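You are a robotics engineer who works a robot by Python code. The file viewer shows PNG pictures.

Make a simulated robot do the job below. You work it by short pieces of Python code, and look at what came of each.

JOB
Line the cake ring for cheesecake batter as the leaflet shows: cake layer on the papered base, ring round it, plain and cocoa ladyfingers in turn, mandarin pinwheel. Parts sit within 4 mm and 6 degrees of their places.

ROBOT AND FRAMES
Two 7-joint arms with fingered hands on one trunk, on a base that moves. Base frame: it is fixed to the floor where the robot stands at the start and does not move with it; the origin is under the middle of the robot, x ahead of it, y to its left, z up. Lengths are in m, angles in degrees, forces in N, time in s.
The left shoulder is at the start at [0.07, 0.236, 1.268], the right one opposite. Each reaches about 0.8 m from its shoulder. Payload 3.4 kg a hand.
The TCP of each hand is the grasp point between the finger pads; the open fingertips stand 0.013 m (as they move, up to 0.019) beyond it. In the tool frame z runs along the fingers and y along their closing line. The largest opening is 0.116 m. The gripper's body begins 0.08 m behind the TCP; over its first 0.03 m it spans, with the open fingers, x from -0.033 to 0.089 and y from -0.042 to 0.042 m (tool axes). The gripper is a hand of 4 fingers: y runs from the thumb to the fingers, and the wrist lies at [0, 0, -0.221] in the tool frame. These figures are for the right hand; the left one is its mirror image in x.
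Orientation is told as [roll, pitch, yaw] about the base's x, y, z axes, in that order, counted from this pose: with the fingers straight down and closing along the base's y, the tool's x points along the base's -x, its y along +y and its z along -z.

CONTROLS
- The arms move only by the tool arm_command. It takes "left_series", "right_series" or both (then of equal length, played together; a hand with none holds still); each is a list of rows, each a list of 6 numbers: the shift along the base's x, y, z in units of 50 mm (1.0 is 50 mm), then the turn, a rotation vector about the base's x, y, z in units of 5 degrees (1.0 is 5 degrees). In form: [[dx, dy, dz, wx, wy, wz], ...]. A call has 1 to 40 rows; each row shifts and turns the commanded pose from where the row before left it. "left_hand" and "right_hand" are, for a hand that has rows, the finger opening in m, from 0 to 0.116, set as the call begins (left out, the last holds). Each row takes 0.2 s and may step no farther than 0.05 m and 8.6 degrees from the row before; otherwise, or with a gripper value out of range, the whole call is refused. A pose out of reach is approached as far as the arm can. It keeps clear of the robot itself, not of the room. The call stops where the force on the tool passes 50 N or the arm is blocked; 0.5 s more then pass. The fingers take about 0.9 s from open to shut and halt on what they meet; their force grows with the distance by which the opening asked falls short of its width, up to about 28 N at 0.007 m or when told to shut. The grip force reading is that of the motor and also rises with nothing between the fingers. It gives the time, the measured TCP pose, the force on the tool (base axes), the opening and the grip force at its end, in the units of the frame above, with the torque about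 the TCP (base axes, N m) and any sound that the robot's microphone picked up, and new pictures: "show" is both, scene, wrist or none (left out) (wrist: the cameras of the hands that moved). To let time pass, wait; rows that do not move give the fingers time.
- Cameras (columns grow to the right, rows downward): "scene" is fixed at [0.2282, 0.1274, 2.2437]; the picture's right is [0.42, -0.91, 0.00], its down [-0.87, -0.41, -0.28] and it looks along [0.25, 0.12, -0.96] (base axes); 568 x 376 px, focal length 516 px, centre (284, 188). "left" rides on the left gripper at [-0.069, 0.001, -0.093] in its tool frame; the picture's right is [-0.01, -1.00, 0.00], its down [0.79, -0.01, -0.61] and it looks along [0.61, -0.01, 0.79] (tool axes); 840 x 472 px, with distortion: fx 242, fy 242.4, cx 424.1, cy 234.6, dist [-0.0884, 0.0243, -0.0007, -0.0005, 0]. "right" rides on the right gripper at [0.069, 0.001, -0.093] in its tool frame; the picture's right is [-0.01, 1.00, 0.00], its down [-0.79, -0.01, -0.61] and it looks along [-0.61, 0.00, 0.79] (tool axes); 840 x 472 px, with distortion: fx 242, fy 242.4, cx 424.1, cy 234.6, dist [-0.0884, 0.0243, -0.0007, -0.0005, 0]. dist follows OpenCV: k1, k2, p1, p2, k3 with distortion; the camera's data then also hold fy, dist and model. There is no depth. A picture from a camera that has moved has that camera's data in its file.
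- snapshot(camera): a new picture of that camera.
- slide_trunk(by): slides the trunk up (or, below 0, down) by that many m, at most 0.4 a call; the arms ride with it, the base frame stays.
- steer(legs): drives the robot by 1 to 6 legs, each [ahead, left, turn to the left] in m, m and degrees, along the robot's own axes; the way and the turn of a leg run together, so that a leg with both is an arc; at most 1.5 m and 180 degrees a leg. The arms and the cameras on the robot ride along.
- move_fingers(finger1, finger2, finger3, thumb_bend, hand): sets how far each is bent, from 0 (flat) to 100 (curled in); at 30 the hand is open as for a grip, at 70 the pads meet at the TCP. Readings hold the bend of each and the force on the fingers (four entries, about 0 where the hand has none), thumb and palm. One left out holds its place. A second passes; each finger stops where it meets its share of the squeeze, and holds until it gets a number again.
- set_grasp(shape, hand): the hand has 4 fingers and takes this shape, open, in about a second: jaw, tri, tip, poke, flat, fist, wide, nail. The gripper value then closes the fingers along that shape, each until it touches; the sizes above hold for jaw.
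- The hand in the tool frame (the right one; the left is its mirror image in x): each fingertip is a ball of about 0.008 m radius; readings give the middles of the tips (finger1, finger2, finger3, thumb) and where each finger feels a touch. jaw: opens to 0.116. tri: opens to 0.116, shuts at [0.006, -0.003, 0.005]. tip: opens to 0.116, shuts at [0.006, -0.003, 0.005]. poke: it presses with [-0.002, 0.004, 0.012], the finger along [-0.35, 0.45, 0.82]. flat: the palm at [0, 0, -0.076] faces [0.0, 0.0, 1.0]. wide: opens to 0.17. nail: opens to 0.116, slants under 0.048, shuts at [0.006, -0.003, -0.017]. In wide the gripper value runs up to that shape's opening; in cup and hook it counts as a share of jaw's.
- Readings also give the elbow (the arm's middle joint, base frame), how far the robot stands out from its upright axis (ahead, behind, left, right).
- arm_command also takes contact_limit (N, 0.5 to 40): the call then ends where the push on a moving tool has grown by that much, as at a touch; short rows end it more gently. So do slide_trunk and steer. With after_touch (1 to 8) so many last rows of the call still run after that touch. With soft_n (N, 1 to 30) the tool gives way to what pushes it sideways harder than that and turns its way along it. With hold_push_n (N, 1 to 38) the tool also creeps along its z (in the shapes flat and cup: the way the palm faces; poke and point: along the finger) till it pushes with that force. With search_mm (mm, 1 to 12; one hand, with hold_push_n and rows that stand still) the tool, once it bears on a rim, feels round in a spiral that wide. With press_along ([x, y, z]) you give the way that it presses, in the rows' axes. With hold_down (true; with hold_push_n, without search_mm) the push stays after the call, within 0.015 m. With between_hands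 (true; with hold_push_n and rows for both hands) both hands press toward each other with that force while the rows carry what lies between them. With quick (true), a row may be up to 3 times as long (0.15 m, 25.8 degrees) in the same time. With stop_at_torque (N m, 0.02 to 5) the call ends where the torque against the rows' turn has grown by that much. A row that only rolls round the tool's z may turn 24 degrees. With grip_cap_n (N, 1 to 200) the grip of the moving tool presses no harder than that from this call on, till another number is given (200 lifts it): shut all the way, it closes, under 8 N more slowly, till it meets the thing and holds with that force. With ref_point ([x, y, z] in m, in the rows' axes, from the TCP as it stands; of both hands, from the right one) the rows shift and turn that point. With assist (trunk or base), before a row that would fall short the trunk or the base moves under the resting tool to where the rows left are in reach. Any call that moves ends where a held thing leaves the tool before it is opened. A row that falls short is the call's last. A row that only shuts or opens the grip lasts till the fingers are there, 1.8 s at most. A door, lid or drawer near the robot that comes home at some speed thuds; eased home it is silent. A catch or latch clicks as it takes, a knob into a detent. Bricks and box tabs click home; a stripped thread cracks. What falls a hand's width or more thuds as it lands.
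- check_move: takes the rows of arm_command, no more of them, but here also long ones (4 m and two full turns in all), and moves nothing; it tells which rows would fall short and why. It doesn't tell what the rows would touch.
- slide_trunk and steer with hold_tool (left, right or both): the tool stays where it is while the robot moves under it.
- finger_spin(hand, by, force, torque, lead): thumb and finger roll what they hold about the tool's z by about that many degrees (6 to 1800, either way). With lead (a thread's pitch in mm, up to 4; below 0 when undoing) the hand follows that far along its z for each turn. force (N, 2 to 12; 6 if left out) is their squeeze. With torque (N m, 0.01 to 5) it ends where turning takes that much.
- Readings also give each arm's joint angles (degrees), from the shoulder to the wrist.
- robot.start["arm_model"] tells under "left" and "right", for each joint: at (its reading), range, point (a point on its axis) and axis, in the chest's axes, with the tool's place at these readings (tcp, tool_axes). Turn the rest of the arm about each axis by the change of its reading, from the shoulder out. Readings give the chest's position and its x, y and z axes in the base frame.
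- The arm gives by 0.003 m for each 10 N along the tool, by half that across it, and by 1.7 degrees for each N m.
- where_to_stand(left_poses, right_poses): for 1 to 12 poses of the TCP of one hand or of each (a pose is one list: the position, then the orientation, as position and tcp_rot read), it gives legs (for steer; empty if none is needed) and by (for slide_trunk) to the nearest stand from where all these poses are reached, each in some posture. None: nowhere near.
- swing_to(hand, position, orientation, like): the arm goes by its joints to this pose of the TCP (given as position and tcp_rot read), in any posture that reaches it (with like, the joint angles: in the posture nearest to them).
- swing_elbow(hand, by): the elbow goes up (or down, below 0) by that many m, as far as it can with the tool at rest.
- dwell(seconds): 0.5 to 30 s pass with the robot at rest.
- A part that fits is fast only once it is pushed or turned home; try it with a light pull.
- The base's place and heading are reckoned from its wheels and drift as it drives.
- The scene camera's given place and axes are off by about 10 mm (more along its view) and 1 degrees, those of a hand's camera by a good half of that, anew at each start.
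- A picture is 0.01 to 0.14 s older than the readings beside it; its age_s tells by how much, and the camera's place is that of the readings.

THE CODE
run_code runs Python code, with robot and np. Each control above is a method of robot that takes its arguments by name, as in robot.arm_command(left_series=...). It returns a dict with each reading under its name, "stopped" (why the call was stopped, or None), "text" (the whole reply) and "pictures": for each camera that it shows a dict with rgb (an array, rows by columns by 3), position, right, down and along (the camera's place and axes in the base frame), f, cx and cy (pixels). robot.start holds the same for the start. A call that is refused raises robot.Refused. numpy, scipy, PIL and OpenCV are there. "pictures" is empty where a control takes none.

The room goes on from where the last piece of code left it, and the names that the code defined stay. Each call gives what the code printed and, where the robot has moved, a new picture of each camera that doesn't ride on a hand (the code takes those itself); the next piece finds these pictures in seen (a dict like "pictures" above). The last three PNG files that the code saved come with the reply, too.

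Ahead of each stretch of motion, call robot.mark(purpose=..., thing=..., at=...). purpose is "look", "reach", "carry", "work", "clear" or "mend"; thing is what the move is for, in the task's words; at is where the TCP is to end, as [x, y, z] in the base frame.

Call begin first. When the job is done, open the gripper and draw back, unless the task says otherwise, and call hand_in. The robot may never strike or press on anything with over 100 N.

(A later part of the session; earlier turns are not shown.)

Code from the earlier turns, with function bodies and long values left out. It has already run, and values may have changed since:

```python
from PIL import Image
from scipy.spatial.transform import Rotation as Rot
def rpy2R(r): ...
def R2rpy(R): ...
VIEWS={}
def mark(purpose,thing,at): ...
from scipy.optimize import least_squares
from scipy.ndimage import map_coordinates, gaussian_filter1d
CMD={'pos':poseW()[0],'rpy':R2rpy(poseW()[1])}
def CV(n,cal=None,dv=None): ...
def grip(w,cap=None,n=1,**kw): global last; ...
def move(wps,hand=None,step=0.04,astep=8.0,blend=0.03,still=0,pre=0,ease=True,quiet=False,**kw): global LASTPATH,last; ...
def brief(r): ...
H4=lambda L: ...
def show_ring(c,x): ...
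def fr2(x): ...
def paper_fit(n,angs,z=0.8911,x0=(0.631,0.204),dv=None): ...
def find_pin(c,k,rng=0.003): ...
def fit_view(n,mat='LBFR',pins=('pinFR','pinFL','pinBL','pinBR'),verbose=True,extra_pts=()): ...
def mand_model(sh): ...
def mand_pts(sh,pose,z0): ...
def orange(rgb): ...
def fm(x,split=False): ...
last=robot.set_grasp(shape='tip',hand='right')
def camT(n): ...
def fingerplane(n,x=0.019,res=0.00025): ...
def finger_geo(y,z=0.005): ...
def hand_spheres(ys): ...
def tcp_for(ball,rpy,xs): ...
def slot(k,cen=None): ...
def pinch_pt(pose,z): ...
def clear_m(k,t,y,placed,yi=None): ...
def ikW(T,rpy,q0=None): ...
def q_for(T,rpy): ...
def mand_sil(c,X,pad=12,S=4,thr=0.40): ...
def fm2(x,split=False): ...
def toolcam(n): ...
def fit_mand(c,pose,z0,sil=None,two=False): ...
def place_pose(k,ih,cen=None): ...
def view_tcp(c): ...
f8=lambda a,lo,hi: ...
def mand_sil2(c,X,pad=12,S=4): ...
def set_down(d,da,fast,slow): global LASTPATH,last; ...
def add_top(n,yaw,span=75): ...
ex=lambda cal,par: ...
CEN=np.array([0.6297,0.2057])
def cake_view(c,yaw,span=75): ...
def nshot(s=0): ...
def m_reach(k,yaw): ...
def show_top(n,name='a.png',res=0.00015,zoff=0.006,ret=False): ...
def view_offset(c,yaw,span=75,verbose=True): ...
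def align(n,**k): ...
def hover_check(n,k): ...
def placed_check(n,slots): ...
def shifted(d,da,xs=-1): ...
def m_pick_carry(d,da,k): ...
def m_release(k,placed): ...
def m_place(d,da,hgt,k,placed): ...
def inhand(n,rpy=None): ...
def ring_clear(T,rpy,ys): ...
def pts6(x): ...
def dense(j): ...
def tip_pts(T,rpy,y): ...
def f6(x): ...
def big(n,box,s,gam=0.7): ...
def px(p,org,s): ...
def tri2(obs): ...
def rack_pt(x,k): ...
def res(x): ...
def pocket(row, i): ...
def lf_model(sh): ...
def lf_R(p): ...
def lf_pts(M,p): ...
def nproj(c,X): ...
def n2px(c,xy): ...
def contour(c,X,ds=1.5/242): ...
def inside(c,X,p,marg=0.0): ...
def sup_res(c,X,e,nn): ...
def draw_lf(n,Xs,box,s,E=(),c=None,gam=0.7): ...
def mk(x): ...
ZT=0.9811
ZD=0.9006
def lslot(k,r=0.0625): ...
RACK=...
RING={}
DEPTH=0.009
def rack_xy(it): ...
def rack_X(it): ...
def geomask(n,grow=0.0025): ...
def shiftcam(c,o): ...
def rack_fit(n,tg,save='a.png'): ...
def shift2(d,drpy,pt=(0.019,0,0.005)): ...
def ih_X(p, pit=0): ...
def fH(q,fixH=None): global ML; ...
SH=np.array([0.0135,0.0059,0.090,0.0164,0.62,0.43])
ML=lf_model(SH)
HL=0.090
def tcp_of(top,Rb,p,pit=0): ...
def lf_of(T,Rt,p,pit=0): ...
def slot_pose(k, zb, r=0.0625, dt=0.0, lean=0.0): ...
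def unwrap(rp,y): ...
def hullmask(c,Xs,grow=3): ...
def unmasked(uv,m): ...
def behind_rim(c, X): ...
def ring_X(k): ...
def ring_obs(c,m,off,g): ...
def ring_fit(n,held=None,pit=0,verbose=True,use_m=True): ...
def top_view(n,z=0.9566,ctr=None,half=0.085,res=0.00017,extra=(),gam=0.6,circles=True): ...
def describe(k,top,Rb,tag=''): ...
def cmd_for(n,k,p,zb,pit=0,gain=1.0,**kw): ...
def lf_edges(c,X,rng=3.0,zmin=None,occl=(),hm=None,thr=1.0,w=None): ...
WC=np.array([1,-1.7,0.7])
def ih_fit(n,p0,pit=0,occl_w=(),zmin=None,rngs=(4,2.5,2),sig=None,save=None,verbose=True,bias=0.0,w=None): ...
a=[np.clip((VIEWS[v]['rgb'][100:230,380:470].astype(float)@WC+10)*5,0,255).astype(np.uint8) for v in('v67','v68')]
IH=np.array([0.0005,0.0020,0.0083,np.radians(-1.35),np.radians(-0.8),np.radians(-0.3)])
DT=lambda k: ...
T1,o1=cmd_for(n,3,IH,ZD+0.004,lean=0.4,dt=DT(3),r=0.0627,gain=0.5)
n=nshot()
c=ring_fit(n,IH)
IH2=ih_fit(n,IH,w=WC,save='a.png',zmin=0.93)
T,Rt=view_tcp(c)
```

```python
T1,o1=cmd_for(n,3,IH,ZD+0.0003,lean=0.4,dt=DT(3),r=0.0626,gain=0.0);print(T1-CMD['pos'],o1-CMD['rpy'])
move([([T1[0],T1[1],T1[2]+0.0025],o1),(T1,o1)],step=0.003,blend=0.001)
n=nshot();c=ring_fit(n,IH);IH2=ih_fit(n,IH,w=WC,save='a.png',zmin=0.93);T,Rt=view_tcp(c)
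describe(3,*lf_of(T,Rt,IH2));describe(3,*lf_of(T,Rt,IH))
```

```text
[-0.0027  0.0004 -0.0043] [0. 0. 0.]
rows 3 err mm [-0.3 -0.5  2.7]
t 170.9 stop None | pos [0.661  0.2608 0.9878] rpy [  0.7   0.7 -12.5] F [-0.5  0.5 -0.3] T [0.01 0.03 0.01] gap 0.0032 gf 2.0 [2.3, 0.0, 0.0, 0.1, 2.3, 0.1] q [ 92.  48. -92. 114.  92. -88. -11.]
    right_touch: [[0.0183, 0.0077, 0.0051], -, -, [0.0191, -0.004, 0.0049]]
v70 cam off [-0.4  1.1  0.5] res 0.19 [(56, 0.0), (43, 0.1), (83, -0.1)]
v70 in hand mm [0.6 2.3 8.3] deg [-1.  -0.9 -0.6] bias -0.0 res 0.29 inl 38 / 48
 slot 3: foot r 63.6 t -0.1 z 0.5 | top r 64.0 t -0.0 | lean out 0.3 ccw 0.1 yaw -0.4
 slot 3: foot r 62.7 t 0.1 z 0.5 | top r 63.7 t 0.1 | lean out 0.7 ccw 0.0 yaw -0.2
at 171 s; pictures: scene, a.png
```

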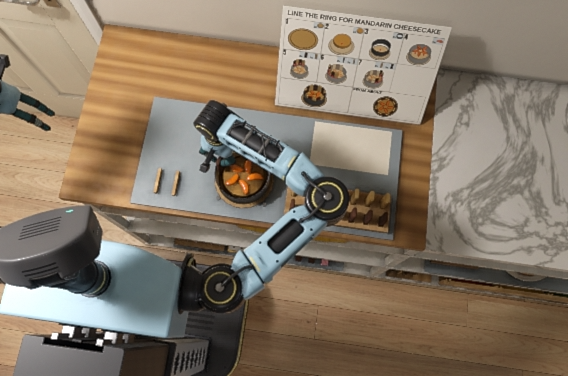

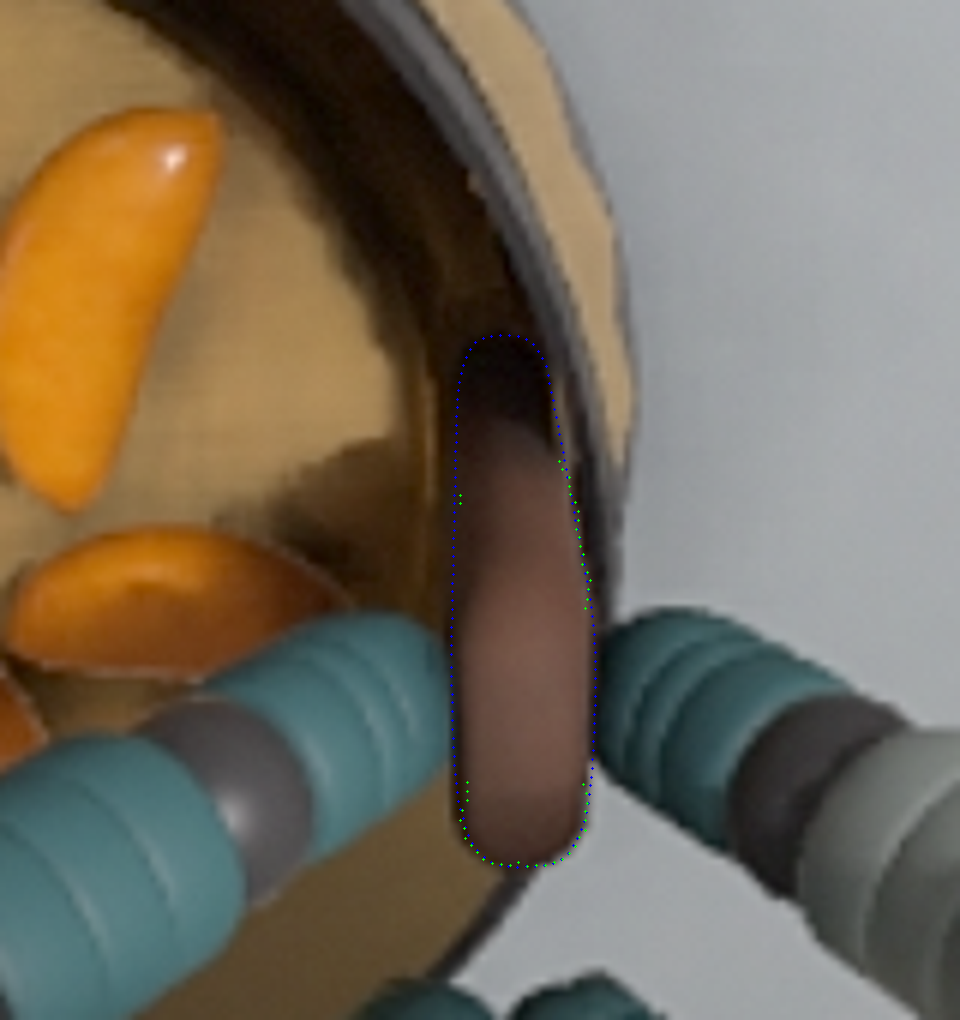

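```python
mark('clear','cocoa ladyfinger',CMD['pos']+[0,0,0.035])
grip(0.024,n=1)
top,Rb=lf_of(T,Rt,IH);del RACK[('b',2)]
def pose6(top,Rb): return np.r_[top,Rot.from_matrix(Rb).as_euler('xyz')]
RING[3]=pose6(top-[0,0,top[2]-ZD-HL],Rb);COL={k:'PC'[k%2] for k in range(14)}
n=nshot();c=ring_fit(n);IH2=ih_fit(n,IH,w=WC,save='a.png',zmin=0.93);T,Rt=view_tcp(c)
describe(3,*lf_of(T,Rt,IH2));big(n,(200,20,600,300),4).save('b.png')
```

```text
t 172.0 stop None | pos [0.6609 0.2611 0.9876] rpy [  0.7   0.7 -12.5] F [-1.2 -0.1 -0.3] T [ 0.02 -0.02 -0.01] gap 0.0253 gf 0.1 [0.1, 0.1, 0.0, 0.0, 0.0, 0.0] q [ 92.  48. -92. 114.  92. -88. -11.]
tips [[0.0189, 0.0197, 0.0043], [-0.0186, 0.0203, 0.004], [-0.0189, -0.0186, 0.0038], [0.0179, -0.0212, 0.0045]]
v71 cam off [-0.4  1.4  0.6] res 0.21 [(62, -0.0), (45, 0.0), (84, -0.1)]
v71 in hand mm [0.5 2.6 8.3] deg [ 0.5 -0.8 -1.1] bias -0.0 res 0.35 inl 31 / 38
 slot 3: foot r 66.4 t 0.5 z 0.5 | top r 64.6 t 0.4 | lean out -1.1 ccw -0.0 yaw -0.9
at 172 s; pictures: scene, a.png, b.png
```

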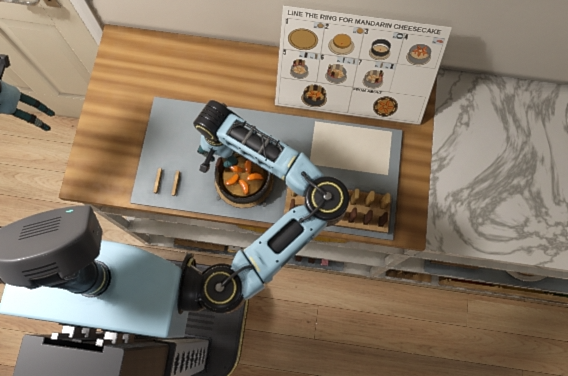

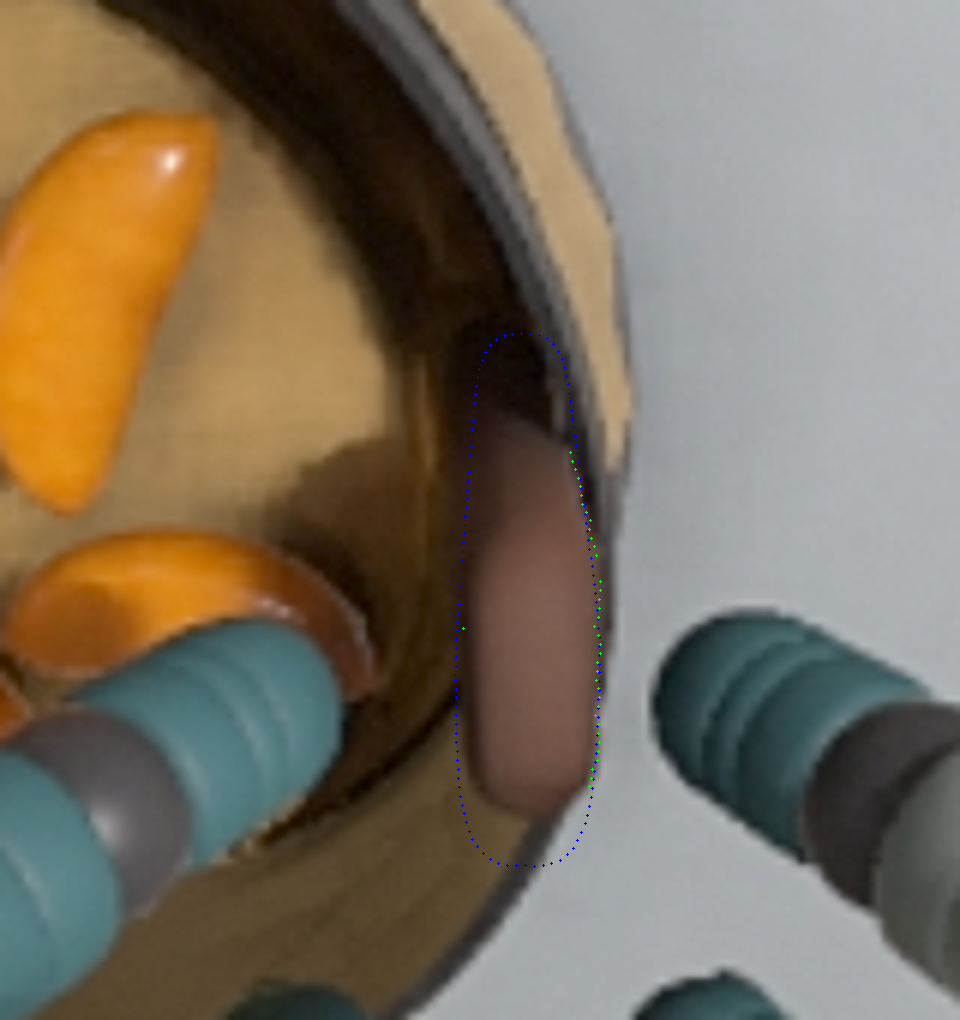

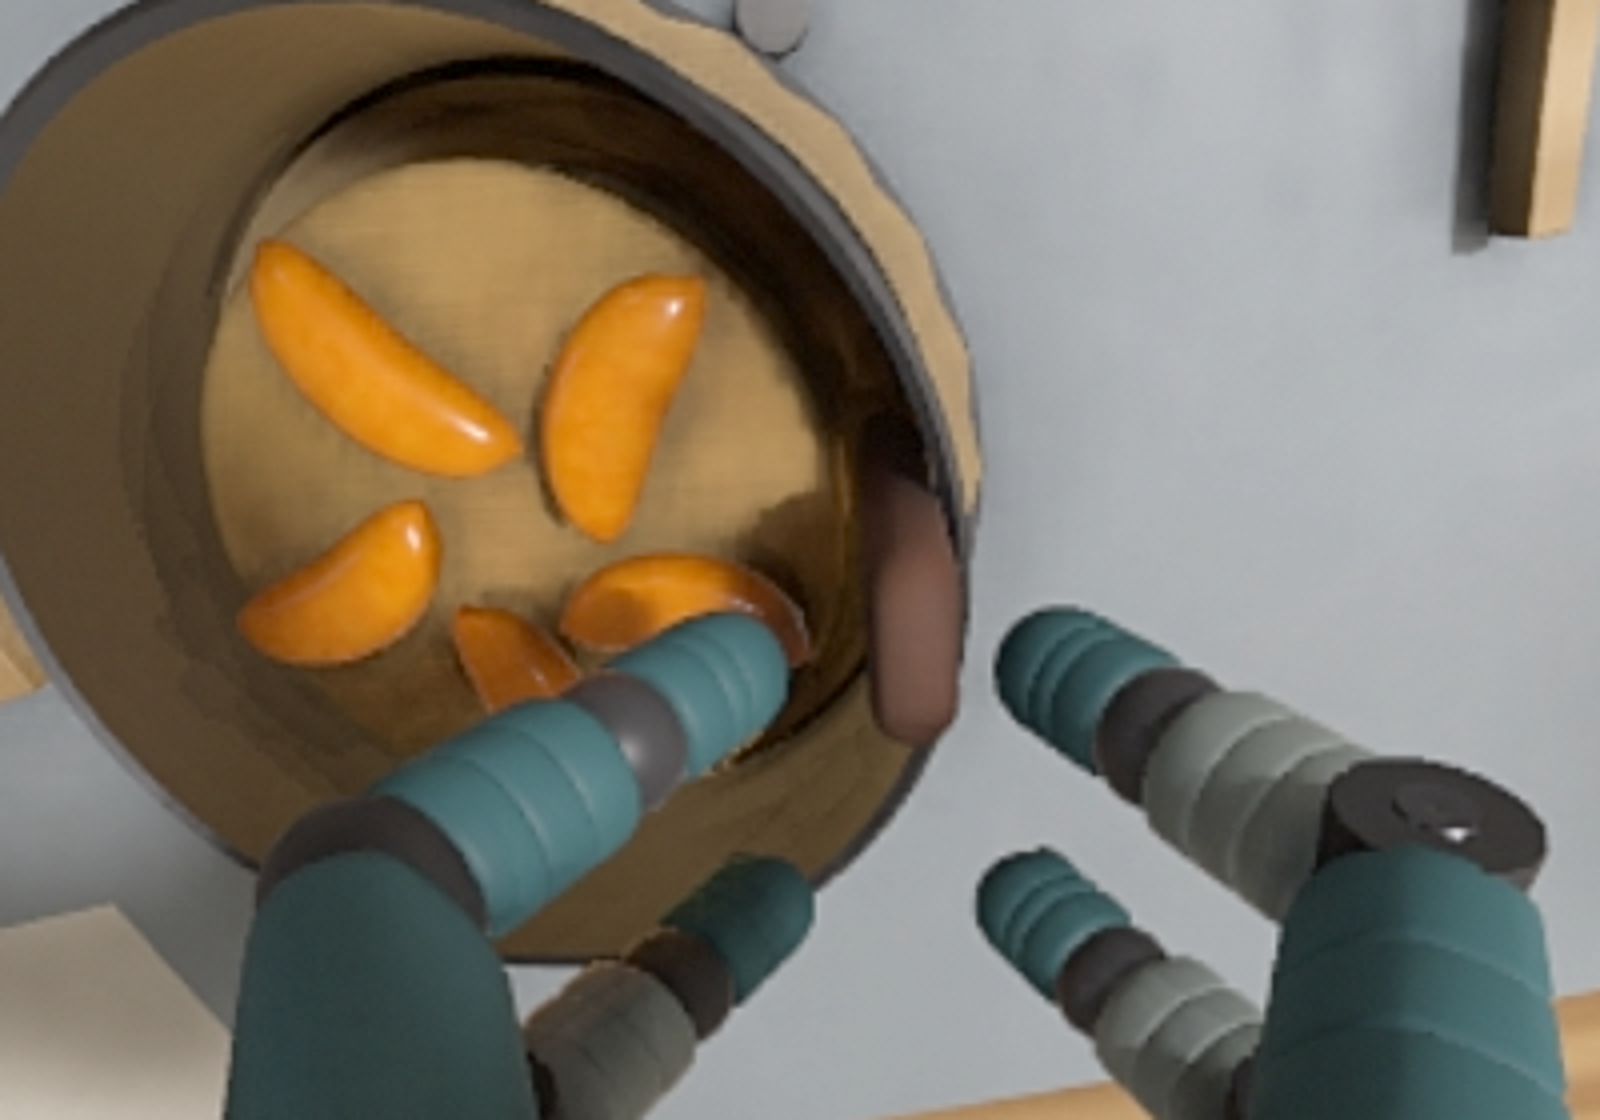

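```python
n2=nshot();print(np.abs(VIEWS[n2]['rgb'].astype(int)-VIEWS[n]['rgb'])[100:230,380:470].mean())
c=ring_fit(n2);hm=geomask(n2)
def wfit(views,p0,w=None,sig=(0.003,0.003,0.01,0.03,0.03,0.05),zmin=0.955,rngs=(5,3,2),occl=(),bias=0.0,verbose=True,held=None):
    p=np.array(p0,float);pr=p.copy()
    for rng in rngs:
        O=[]
        for v in views:
            c=CV(v);hm=geomask(v)
            if len(occl): hm=hm|hullmask(c,occl,2)
            if held is not None: hm=hm|hullmask(camT(v),[ih_X(*held)],2)
            e,nn=lf_edges(c,lf_pts(ML,p),rng=rng,zmin=zmin,hm=hm,thr=0.4,w=w)
            if len(e)>3: O.append((c,e,nn))
        if not O: return p,0
        s=least_squares(lambda q:np.concatenate([sup_res(c,lf_pts(ML,q),e,nn)+bias for c,e,nn in O]+[(q-pr)/np.array(sig)]),p,x_scale=[0.001]*3+[0.02]*3,loss='cauchy',f_scale=max(rng/4,0.6));p=s.x
    r=np.abs(s.fun[:-6])
    if verbose: print('top',p[:3].round(4),'res',np.median(r).round(2),'inl',int((r<0.7).sum()),'/',len(r))
    return p,int((r<0.7).sum())
ims=[]
for dz in (-0.004,-0.006,-0.009):
    p0=RING[3].copy();p0[2]+=dz
    p,_=wfit([n,n2],p0,w=WC,sig=(0.003,0.003,0.0001,0.03,0.03,0.05));describe(3,p[:3],lf_R(p))
    ims.append(draw_lf(n2,[lf_pts(ML,p)],(395,110,465,220),8,gam=0.5))
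Image.fromarray(np.hstack(ims)).save('a.png')
Image.fromarray(np.hstack([np.array(big(v,(395,110,465,220),8,0.5)) for v in ('v69','v70',n2)])).save('b.png')
```

```text
7.574017094017094
v72 cam off [-0.4  1.4  0.6] res 0.19 [(62, -0.0), (50, 0.0), (83, -0.1)]
top [0.6415 0.2701 0.9866] res 0.42 inl 76 / 105
 slot 3: foot r 63.8 t 3.2 z -4.0 | top r 65.5 t 2.9 | lean out 1.1 ccw -0.2 yaw 2.0
top [0.6426 0.27   0.9846] res 0.44 inl 71 / 105
 slot 3: foot r 64.6 t 1.7 z -6.0 | top r 65.6 t 1.7 | lean out 0.6 ccw 0.1 yaw 1.6
top [0.6443 0.2699 0.9816] res 0.51 inl 70 / 109
 slot 3: foot r 65.6 t -0.5 z -9.0 | top r 65.9 t 0.0 | lean out 0.1 ccw 0.3 yaw 1.0
at 172 s; pictures: a.png, b.png
```

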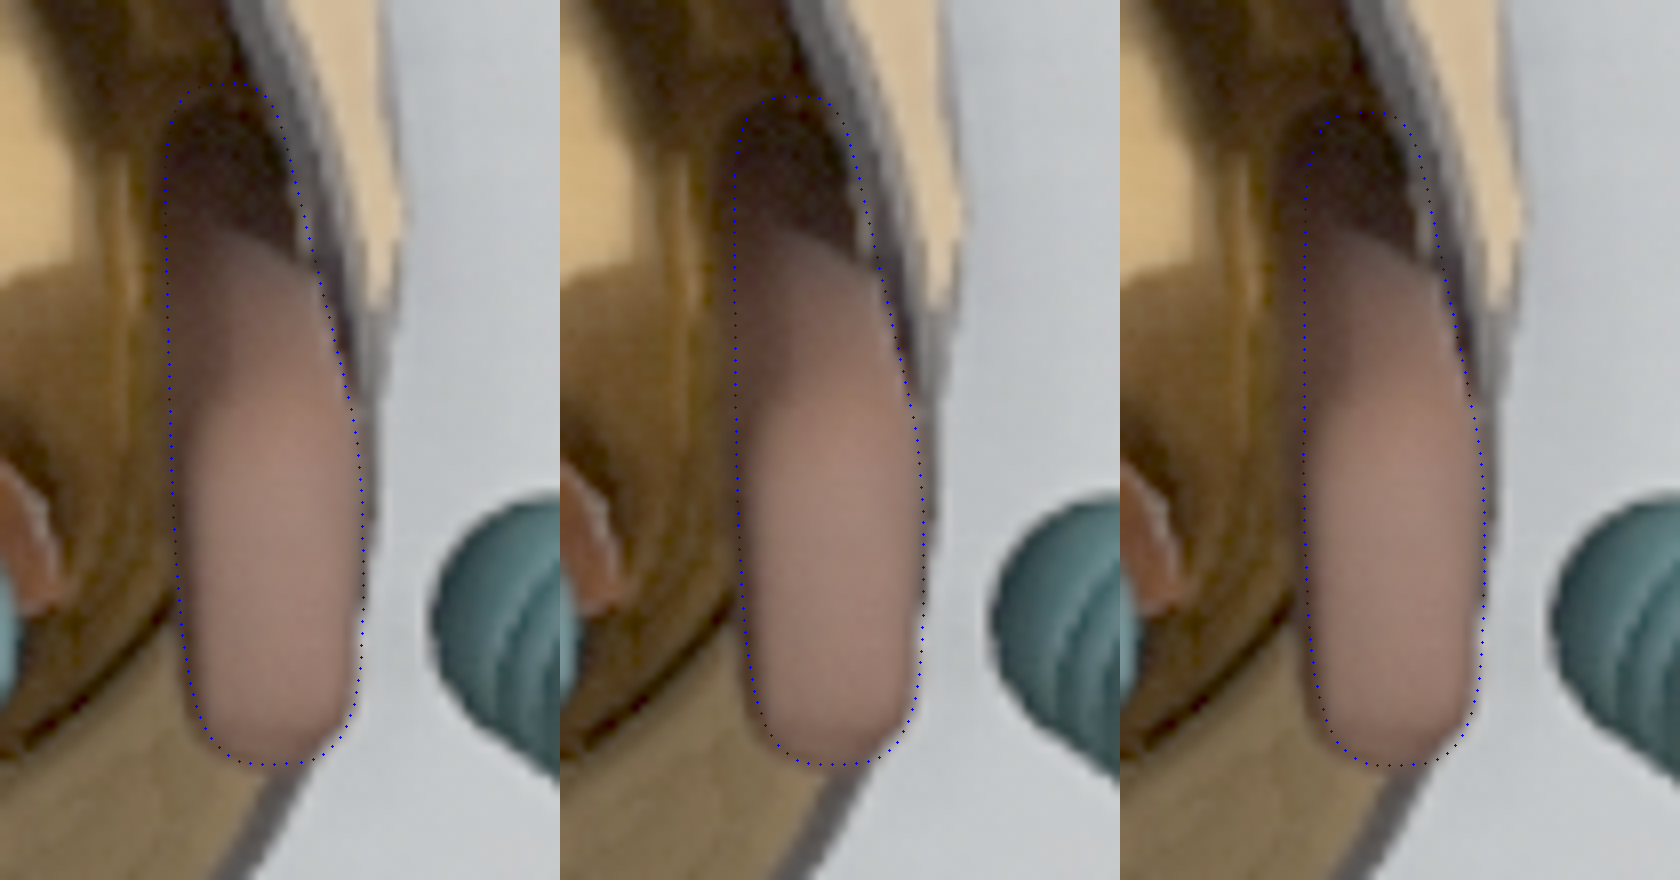

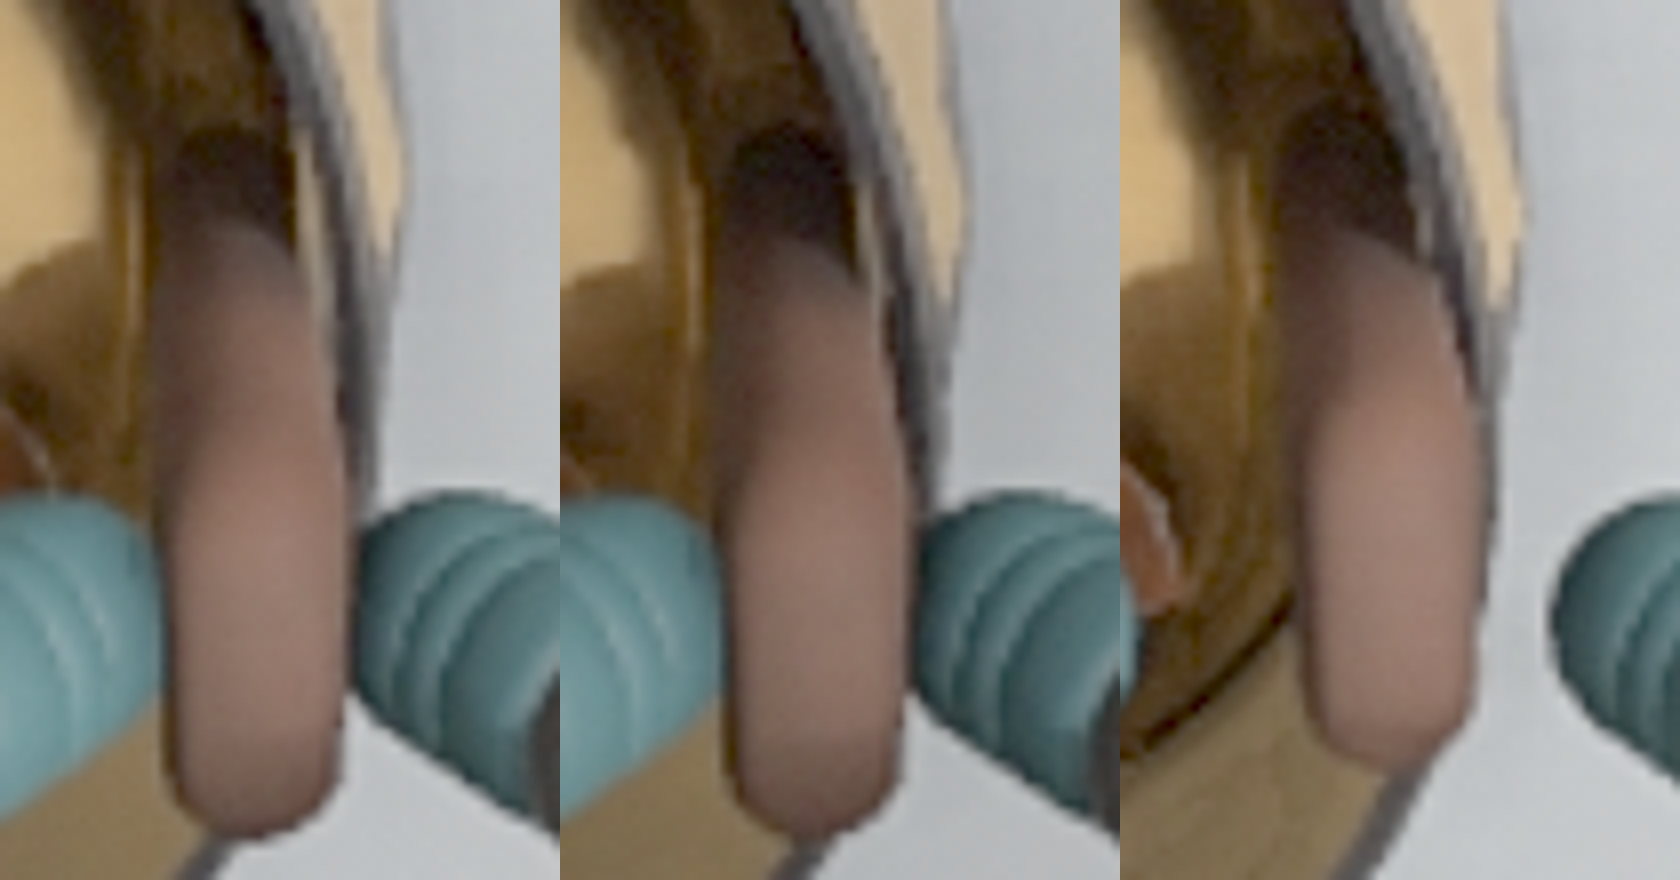

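```python
HL=0.085;ZD=0.8976;SH[2]=HL;ML=lf_model(SH)
RING[3]=np.r_[0.6440,0.2697,ZD+HL,0,0,np.radians(-12.9)]
NAME={'P':'plain ladyfinger','C':'cocoa ladyfinger'}
YOFF=0.0015
def rack_goal(tg,o):
    return np.r_[rack_xy(tg),ZT-DEPTH]-rpy2R([0,0,o[2]])@[0,YOFF,0]
def go_rack(tg,yaw=0,pit=0,hand=None):
    o=np.array([0.4,pit,yaw],float);G=tcp_for(rack_goal(tg,o),o,1);Hh=G+[0,0,0.027];p0=CMD['pos'].copy();o0=CMD['rpy'].copy()
    mark('reach',NAME[RACK[tg]],G)
    zt=max(p0[2]+0.048,Hh[2]+0.022)
    move([([p0[0],p0[1],zt],o0),([Hh[0],Hh[1],zt],o),(Hh,o)],step=0.04,astep=8.4,blend=[0.022,0.022],hand=hand)
    n=nshot();d,rp=rack_fit(n,tg);return n,d,rp
def down_rack(tg,d,rp,hand=None,pit=0,gain=0.75):
    d=d-rpy2R([0,0,CMD['rpy'][2]])@[0,YOFF,0];d=d*[gain,gain,1]-[0,0,0.0007]
    T,o=shift2(d,np.array([-rp[0]*0.7,0,0]))
    move([(T+[0,0,0.017],o),(T,o)],step=0.012,blend=0.005,hand=hand)
    n=nshot();d,rp=rack_fit(n,tg);dl=Rot.from_euler('z',-rp[2],degrees=True).apply(d);print('biscuit from pinch (along, across, up) mm',(dl*1000).round(1));return n,dl,rp
tg=('b',1);n,d,rp=go_rack(tg)
cc=ring_fit(n);p,_=wfit([n,'v71','v72'],RING[3],w=WC,zmin=0.962);describe(3,p[:3],lf_R(p));Image.fromarray(draw_lf(n,[lf_pts(ML,p)],(480,40,840,320),4)).save('b.png')
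```

```text
rows 8 err mm [-0.4 -2.4  1.7]
t 174.2 stop None | pos [0.6291 0.0593 1.0058] rpy [ 0.3 -0.2  0.1] F [-0.1  0.6 -0.9] T [-0.04 -0.02 -0.01] gap 0.0248 gf 0.1 [0.0, 0.1, 0.1, 0.0, 0.0, 0.1] q [ 92.  84. -88. 120.  92. -93. -54.]
v73 cam off [ 0.1  0.6 -0.1] res 0.3 [(('f', 1), 84), (('f', 2), 81), (('b', 1), 72), (('f', 3), 115), (('b', 3), 67), (('b', 4), 99)] target off [ 0.1 -0.2] | to go mm [  0.5   1.8 -29.9] rpy [ 0.3 -0.2  0.1]
v73 cam off [-0.   0.2  0.2] res 0.14 [(48, -0.1), (26, 0.0), (59, -0.0)]
top [0.6434 0.2701 0.9841] res 0.49 inl 115 / 185
 slot 3: foot r 65.9 t 1.2 z 1.5 | top r 65.8 t 1.0 | lean out -0.1 ccw -0.1 yaw 1.3
at 174 s; pictures: scene, a.png, b.png
```

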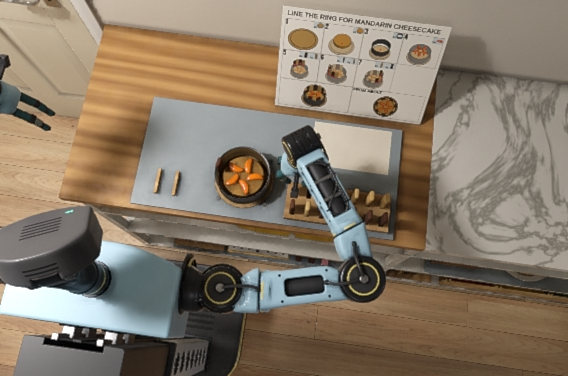

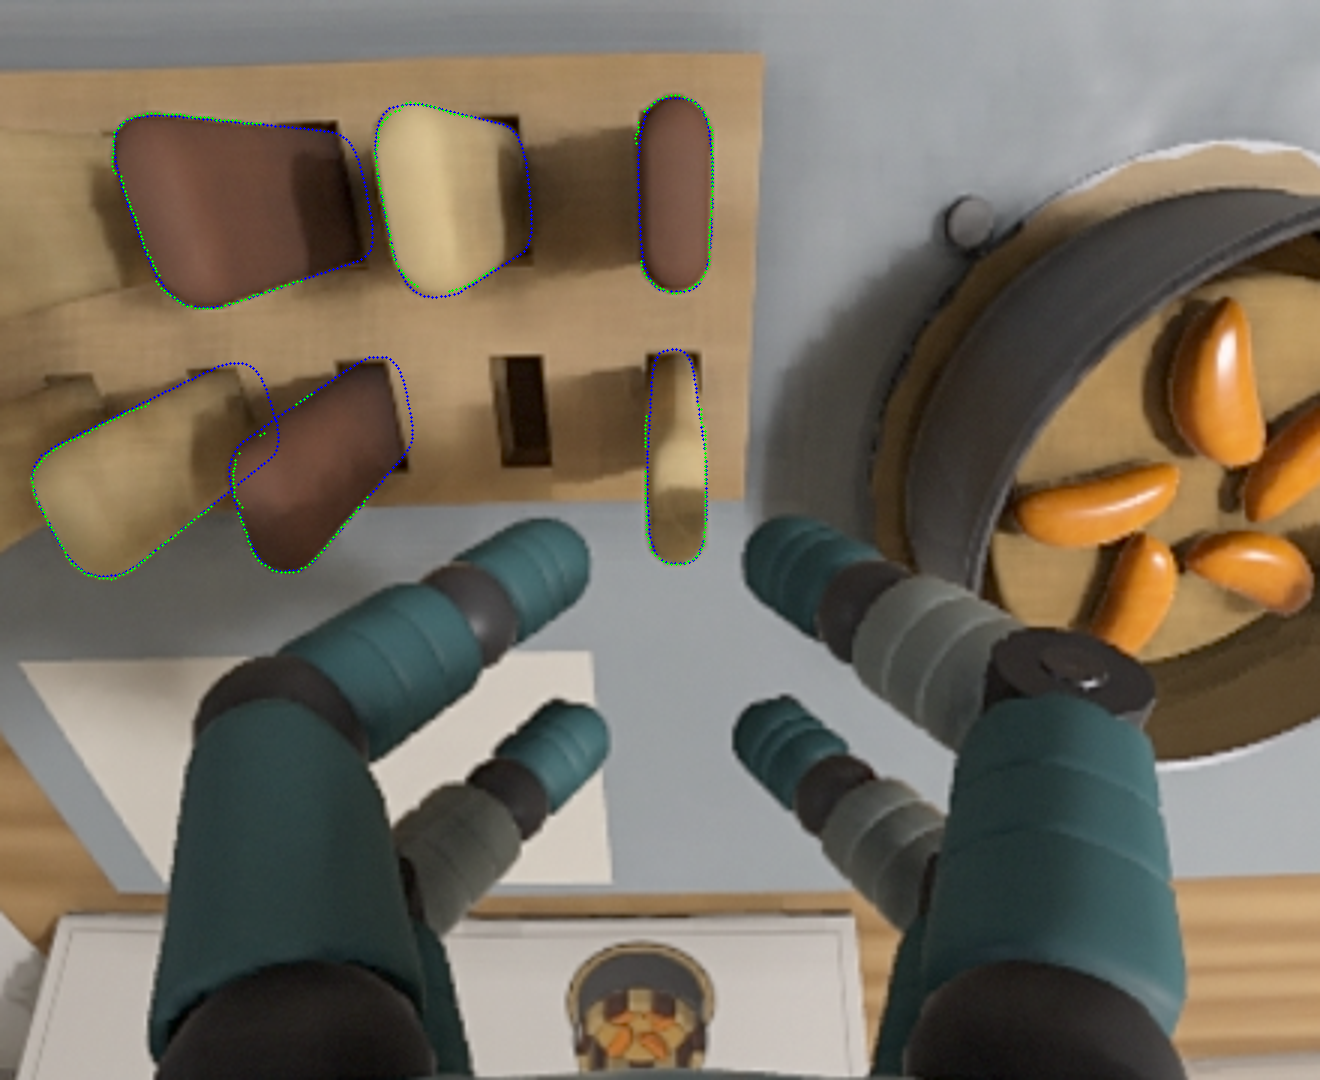

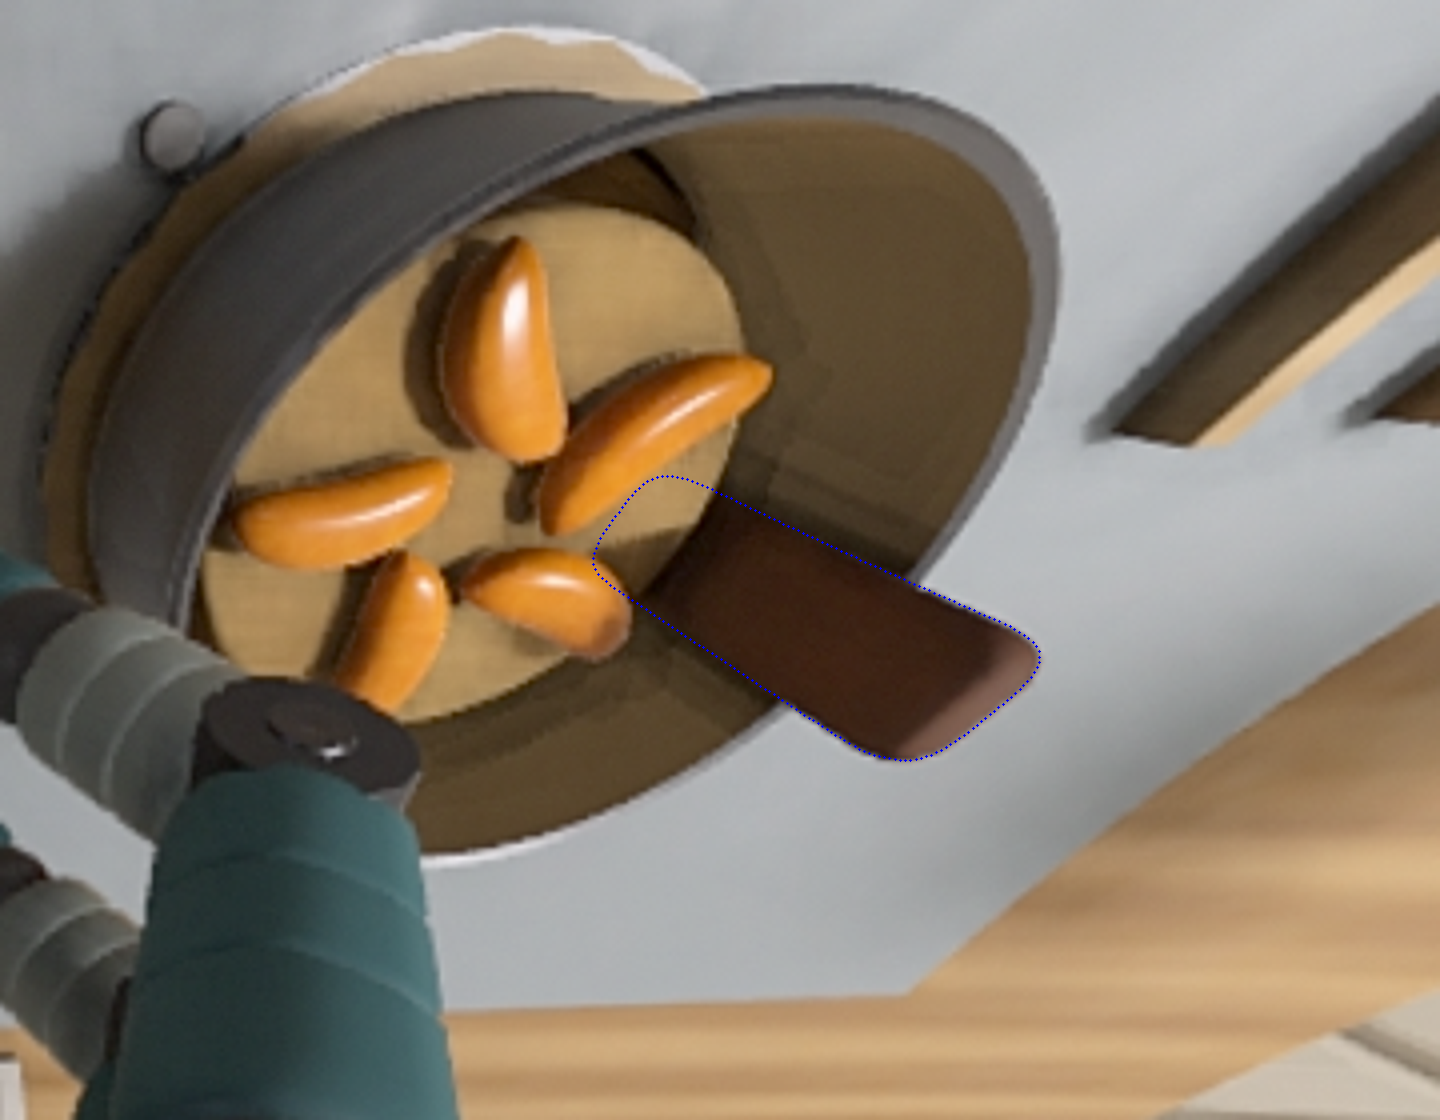

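```python
p,_=wfit(['v73','v71','v72'],np.r_[0.6436,0.2697,0.984,RING[3][3:]],zmin=0.966,rngs=(2,1.5),bias=0.2);describe(3,p[:3],lf_R(p))
ZD=0.8988;RING[3]=np.r_[0.6434,0.2697,ZD+HL,np.radians(-1.5),0,np.radians(-12.5)]
def take(tg,dl,k,pit=0,lift=0.100):
    global IH
    assert abs(dl[0])<0.003 and abs(dl[1]-YOFF)<0.003 and abs(dl[2])<0.003,dl
    grip(0.002,cap=2.0);ff=last['right_finger forces'];assert ff[0]>1 and ff[4]>1,ff
    col=RACK.pop(tg);assert col==COL[k]
    top,Rb=slot_pose(k,ZD);mark('carry',NAME[col],tcp_of(top,Rb,np.array([0,0,DEPTH,0,0,0]),pit)[0])
    move([(CMD['pos']+[0,0,lift],CMD['rpy'])],step=0.025)
    tp=np.array(last['right_fingertips']);y0=(tp[0,1]+tp[3,1])/2
    n=nshot();IH=ih_fit(n,[dl[0],y0,DEPTH+dl[2],np.clip((dl[1]-y0)/0.08,-0.05,0.05),0,0],pit=pit,save='a.png',bias=0.4 if col=='C' else 0.0,rngs=(5,3,2));return n
n,dl,rp=down_rack(tg,d,rp)
n=take(tg,dl,2)
```

```text
top [0.6433 0.2695 0.9844] res 0.23 inl 135 / 145
 slot 3: foot r 64.9 t 1.1 z 1.8 | top r 65.2 t 0.9 | lean out 0.2 ccw -0.1 yaw -0.0
rows 4 err mm [-0.3 -1.7  2. ]
t 175.5 stop None | pos [0.6296 0.0602 0.9755] rpy [-0.3 -0.1  0.1] F [ 0.1  0.2 -1.4] T [ 0.01 -0.   -0.02] gap 0.0248 gf 0.0 [0.0, 0.0, 0.0, 0.1, 0.0, 0.1] q [ 88.  84. -90. 120.  89. -89. -54.]
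v74 cam off [-1.   0.2  1. ] res 0.31 [(('f', 1), 122), (('f', 2), 113), (('b', 1), 95), (('f', 3), 164), (('b', 3), 66), (('b', 4), 121)] target off [-0.  -0.1] | to go mm [0.5 2.3 1.5] rpy [-0.2 -0.1  0.1]
biscuit from pinch (along, across, up) mm [0.5 2.3 1.5]
t 176.7 stop None | pos [0.6296 0.0602 0.9754] rpy [-0.3 -0.1  0.1] F [ 0.3  0.  -0.5] T [-0.03  0.02 -0.01] gap 0.0073 gf 1.8 [0.2, 0.0, 0.0, 0.0, 0.2, 0.0] q [ 88.  84. -90. 120.  89. -89. -54.]
tips [[0.0185, 0.0143, 0.0043], [-0.0187, 0.008, 0.0038], [-0.019, -0.0066, 0.0033], [0.0174, -0.0131, 0.0057]]
Traceback (most recent call last):
  File "code110", line 13, in <module>
    n=take(tg,dl,2)
  File "code110", line 6, in take
    grip(0.002,cap=2.0);ff=last['right_finger forces'];assert ff[0]>1 and ff[4]>1,ff
                                                              ^^^^^^^^^^^^^^^^^^^
AssertionError: [0.2, 0.0, 0.0, 0.0, 0.2, 0.0]
at 177 s; pictures: scene, a.png
```

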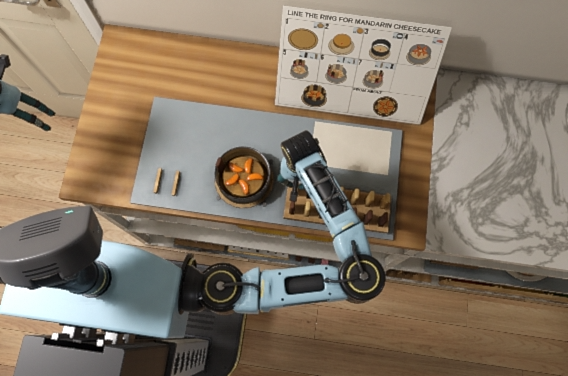

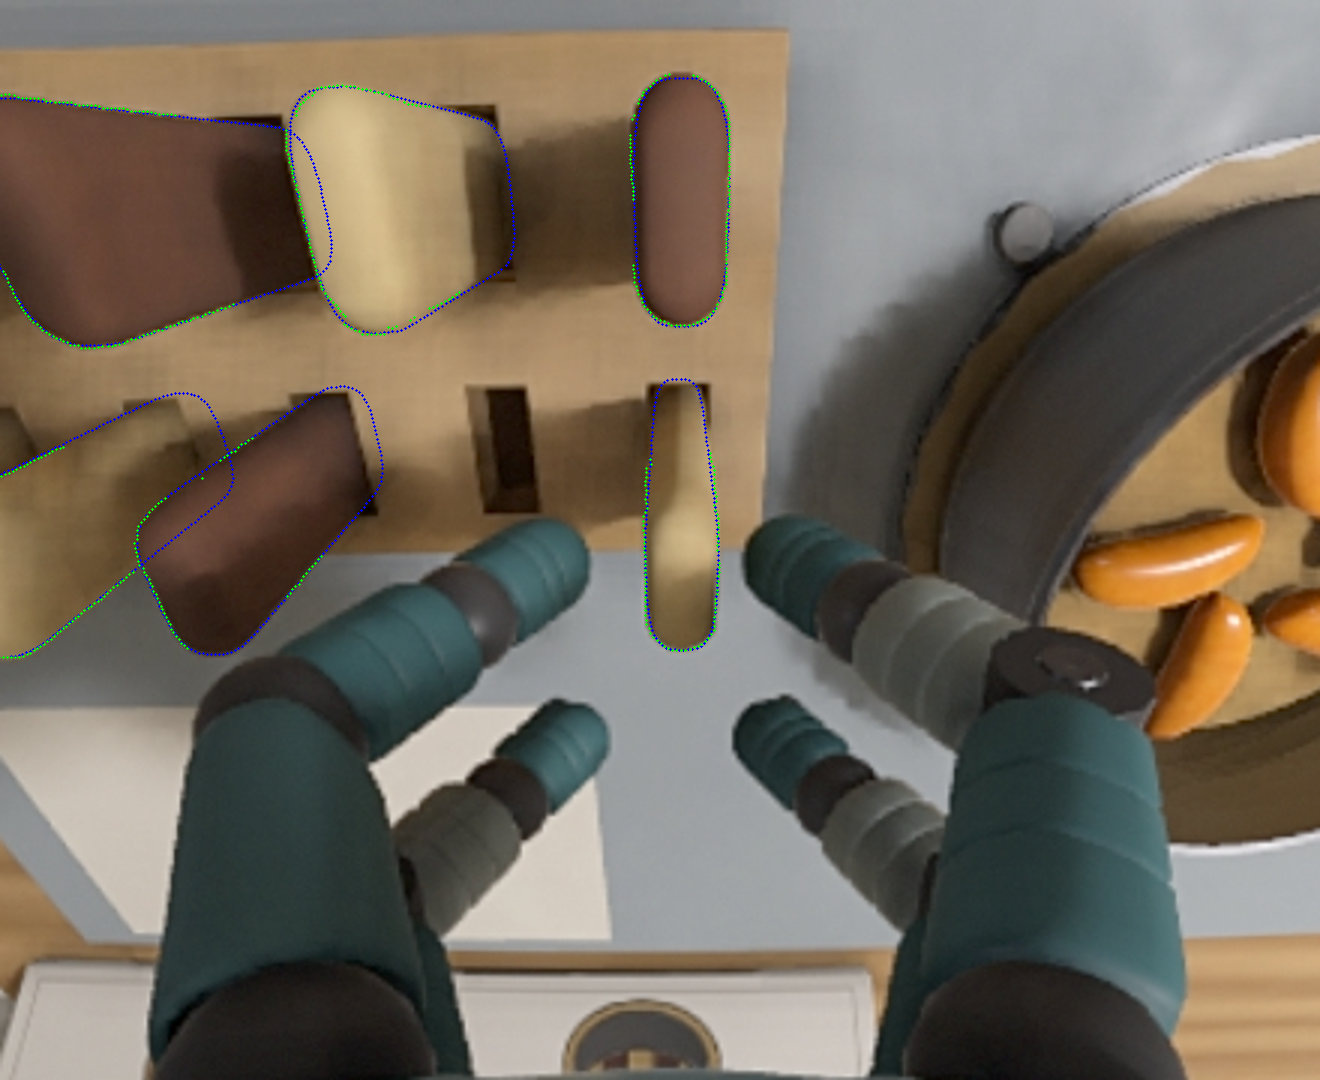

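```python
r=robot.snapshot(camera='right');print(r.keys());print(r['text'][:1500])
```

```text
dict_keys(['stopped', 'text', 'taken', 'pictures'])
taken
at 177 s; pictures: none, as the robot has not moved
```

```python
def take(tg,dl,k,pit=0,lift=0.100,gripped=False):
    global IH,last
    assert abs(dl[0])<0.003 and abs(dl[1]-YOFF)<0.003 and abs(dl[2])<0.003,dl
    if not gripped: grip(0.002,cap=2.0)
    for i in range(2):
        ff=last['right_finger forces']
        if ff[0]>1 and ff[4]>1: break
        last=robot.arm_command(right_series=[[0.]*6]);brief(last)
    ff=last['right_finger forces'];assert ff[0]>1 and ff[4]>1,ff
    col=RACK.pop(tg);assert col==COL[k]
    top,Rb=slot_pose(k,ZD);mark('carry',NAME[col],tcp_of(top,Rb,np.array([0,0,DEPTH,0,0,0]),pit)[0])
    move([(CMD['pos']+[0,0,lift],CMD['rpy'])],step=0.025)
    tp=np.array(last['right_fingertips']);y0=(tp[0,1]+tp[3,1])/2;print(tp.tolist())
    n=nshot();IH=ih_fit(n,[dl[0],y0,DEPTH+dl[2],np.clip((dl[1]-y0)/0.08,-0.05,0.05),0,0],pit=pit,save='a.png',bias=0.4 if col=='C' else 0.0,rngs=(5,3,2));return n
n=take(tg,dl,2,gripped=True)
```

```text
t 177.1 stop None | pos [0.6296 0.0602 0.9754] rpy [-0.3 -0.1  0.1] F [-0.5  1.3  0.7] T [ 0.04  0.01 -0.05] gap 0.0067 gf 1.9 [1.6, 0.1, 0.1, 0.1, 1.8, 0.0] q [ 88.  84. -90. 120.  89. -89. -54.]
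    right_touch: [[0.0188, 0.0055, 0.0041], -, -, [0.0179, -0.0057, 0.0043]]
rows 5 err mm [-0.4 -1.4 -1.3]
t 178.6 stop None | pos [0.6295 0.0604 1.0722] rpy [-0.2 -0.2  0.1] F [-0.2 -0.  -0.8] T [ 0.01 -0.02 -0.04] gap 0.0065 gf 2.3 [2.0, 0.1, 0.0, 0.0, 1.9, 0.0] q [  96.   82.  -81.  117.   98. -103.  -53.]
    right_touch: [[0.019, 0.0057, 0.0045], -, -, [0.0183, -0.006, 0.0039]]
[[0.0195, 0.0132, 0.0043], [-0.0194, 0.0071, 0.0041], [-0.019, -0.0066, 0.0033], [0.0186, -0.0125, 0.0041]]
v75 in hand mm [ 0.3  0.3 10.5] deg [ 0.7 -0.1  0.8] bias 0.75 res 0.21 inl 97 / 100
at 179 s; pictures: scene, a.png
```

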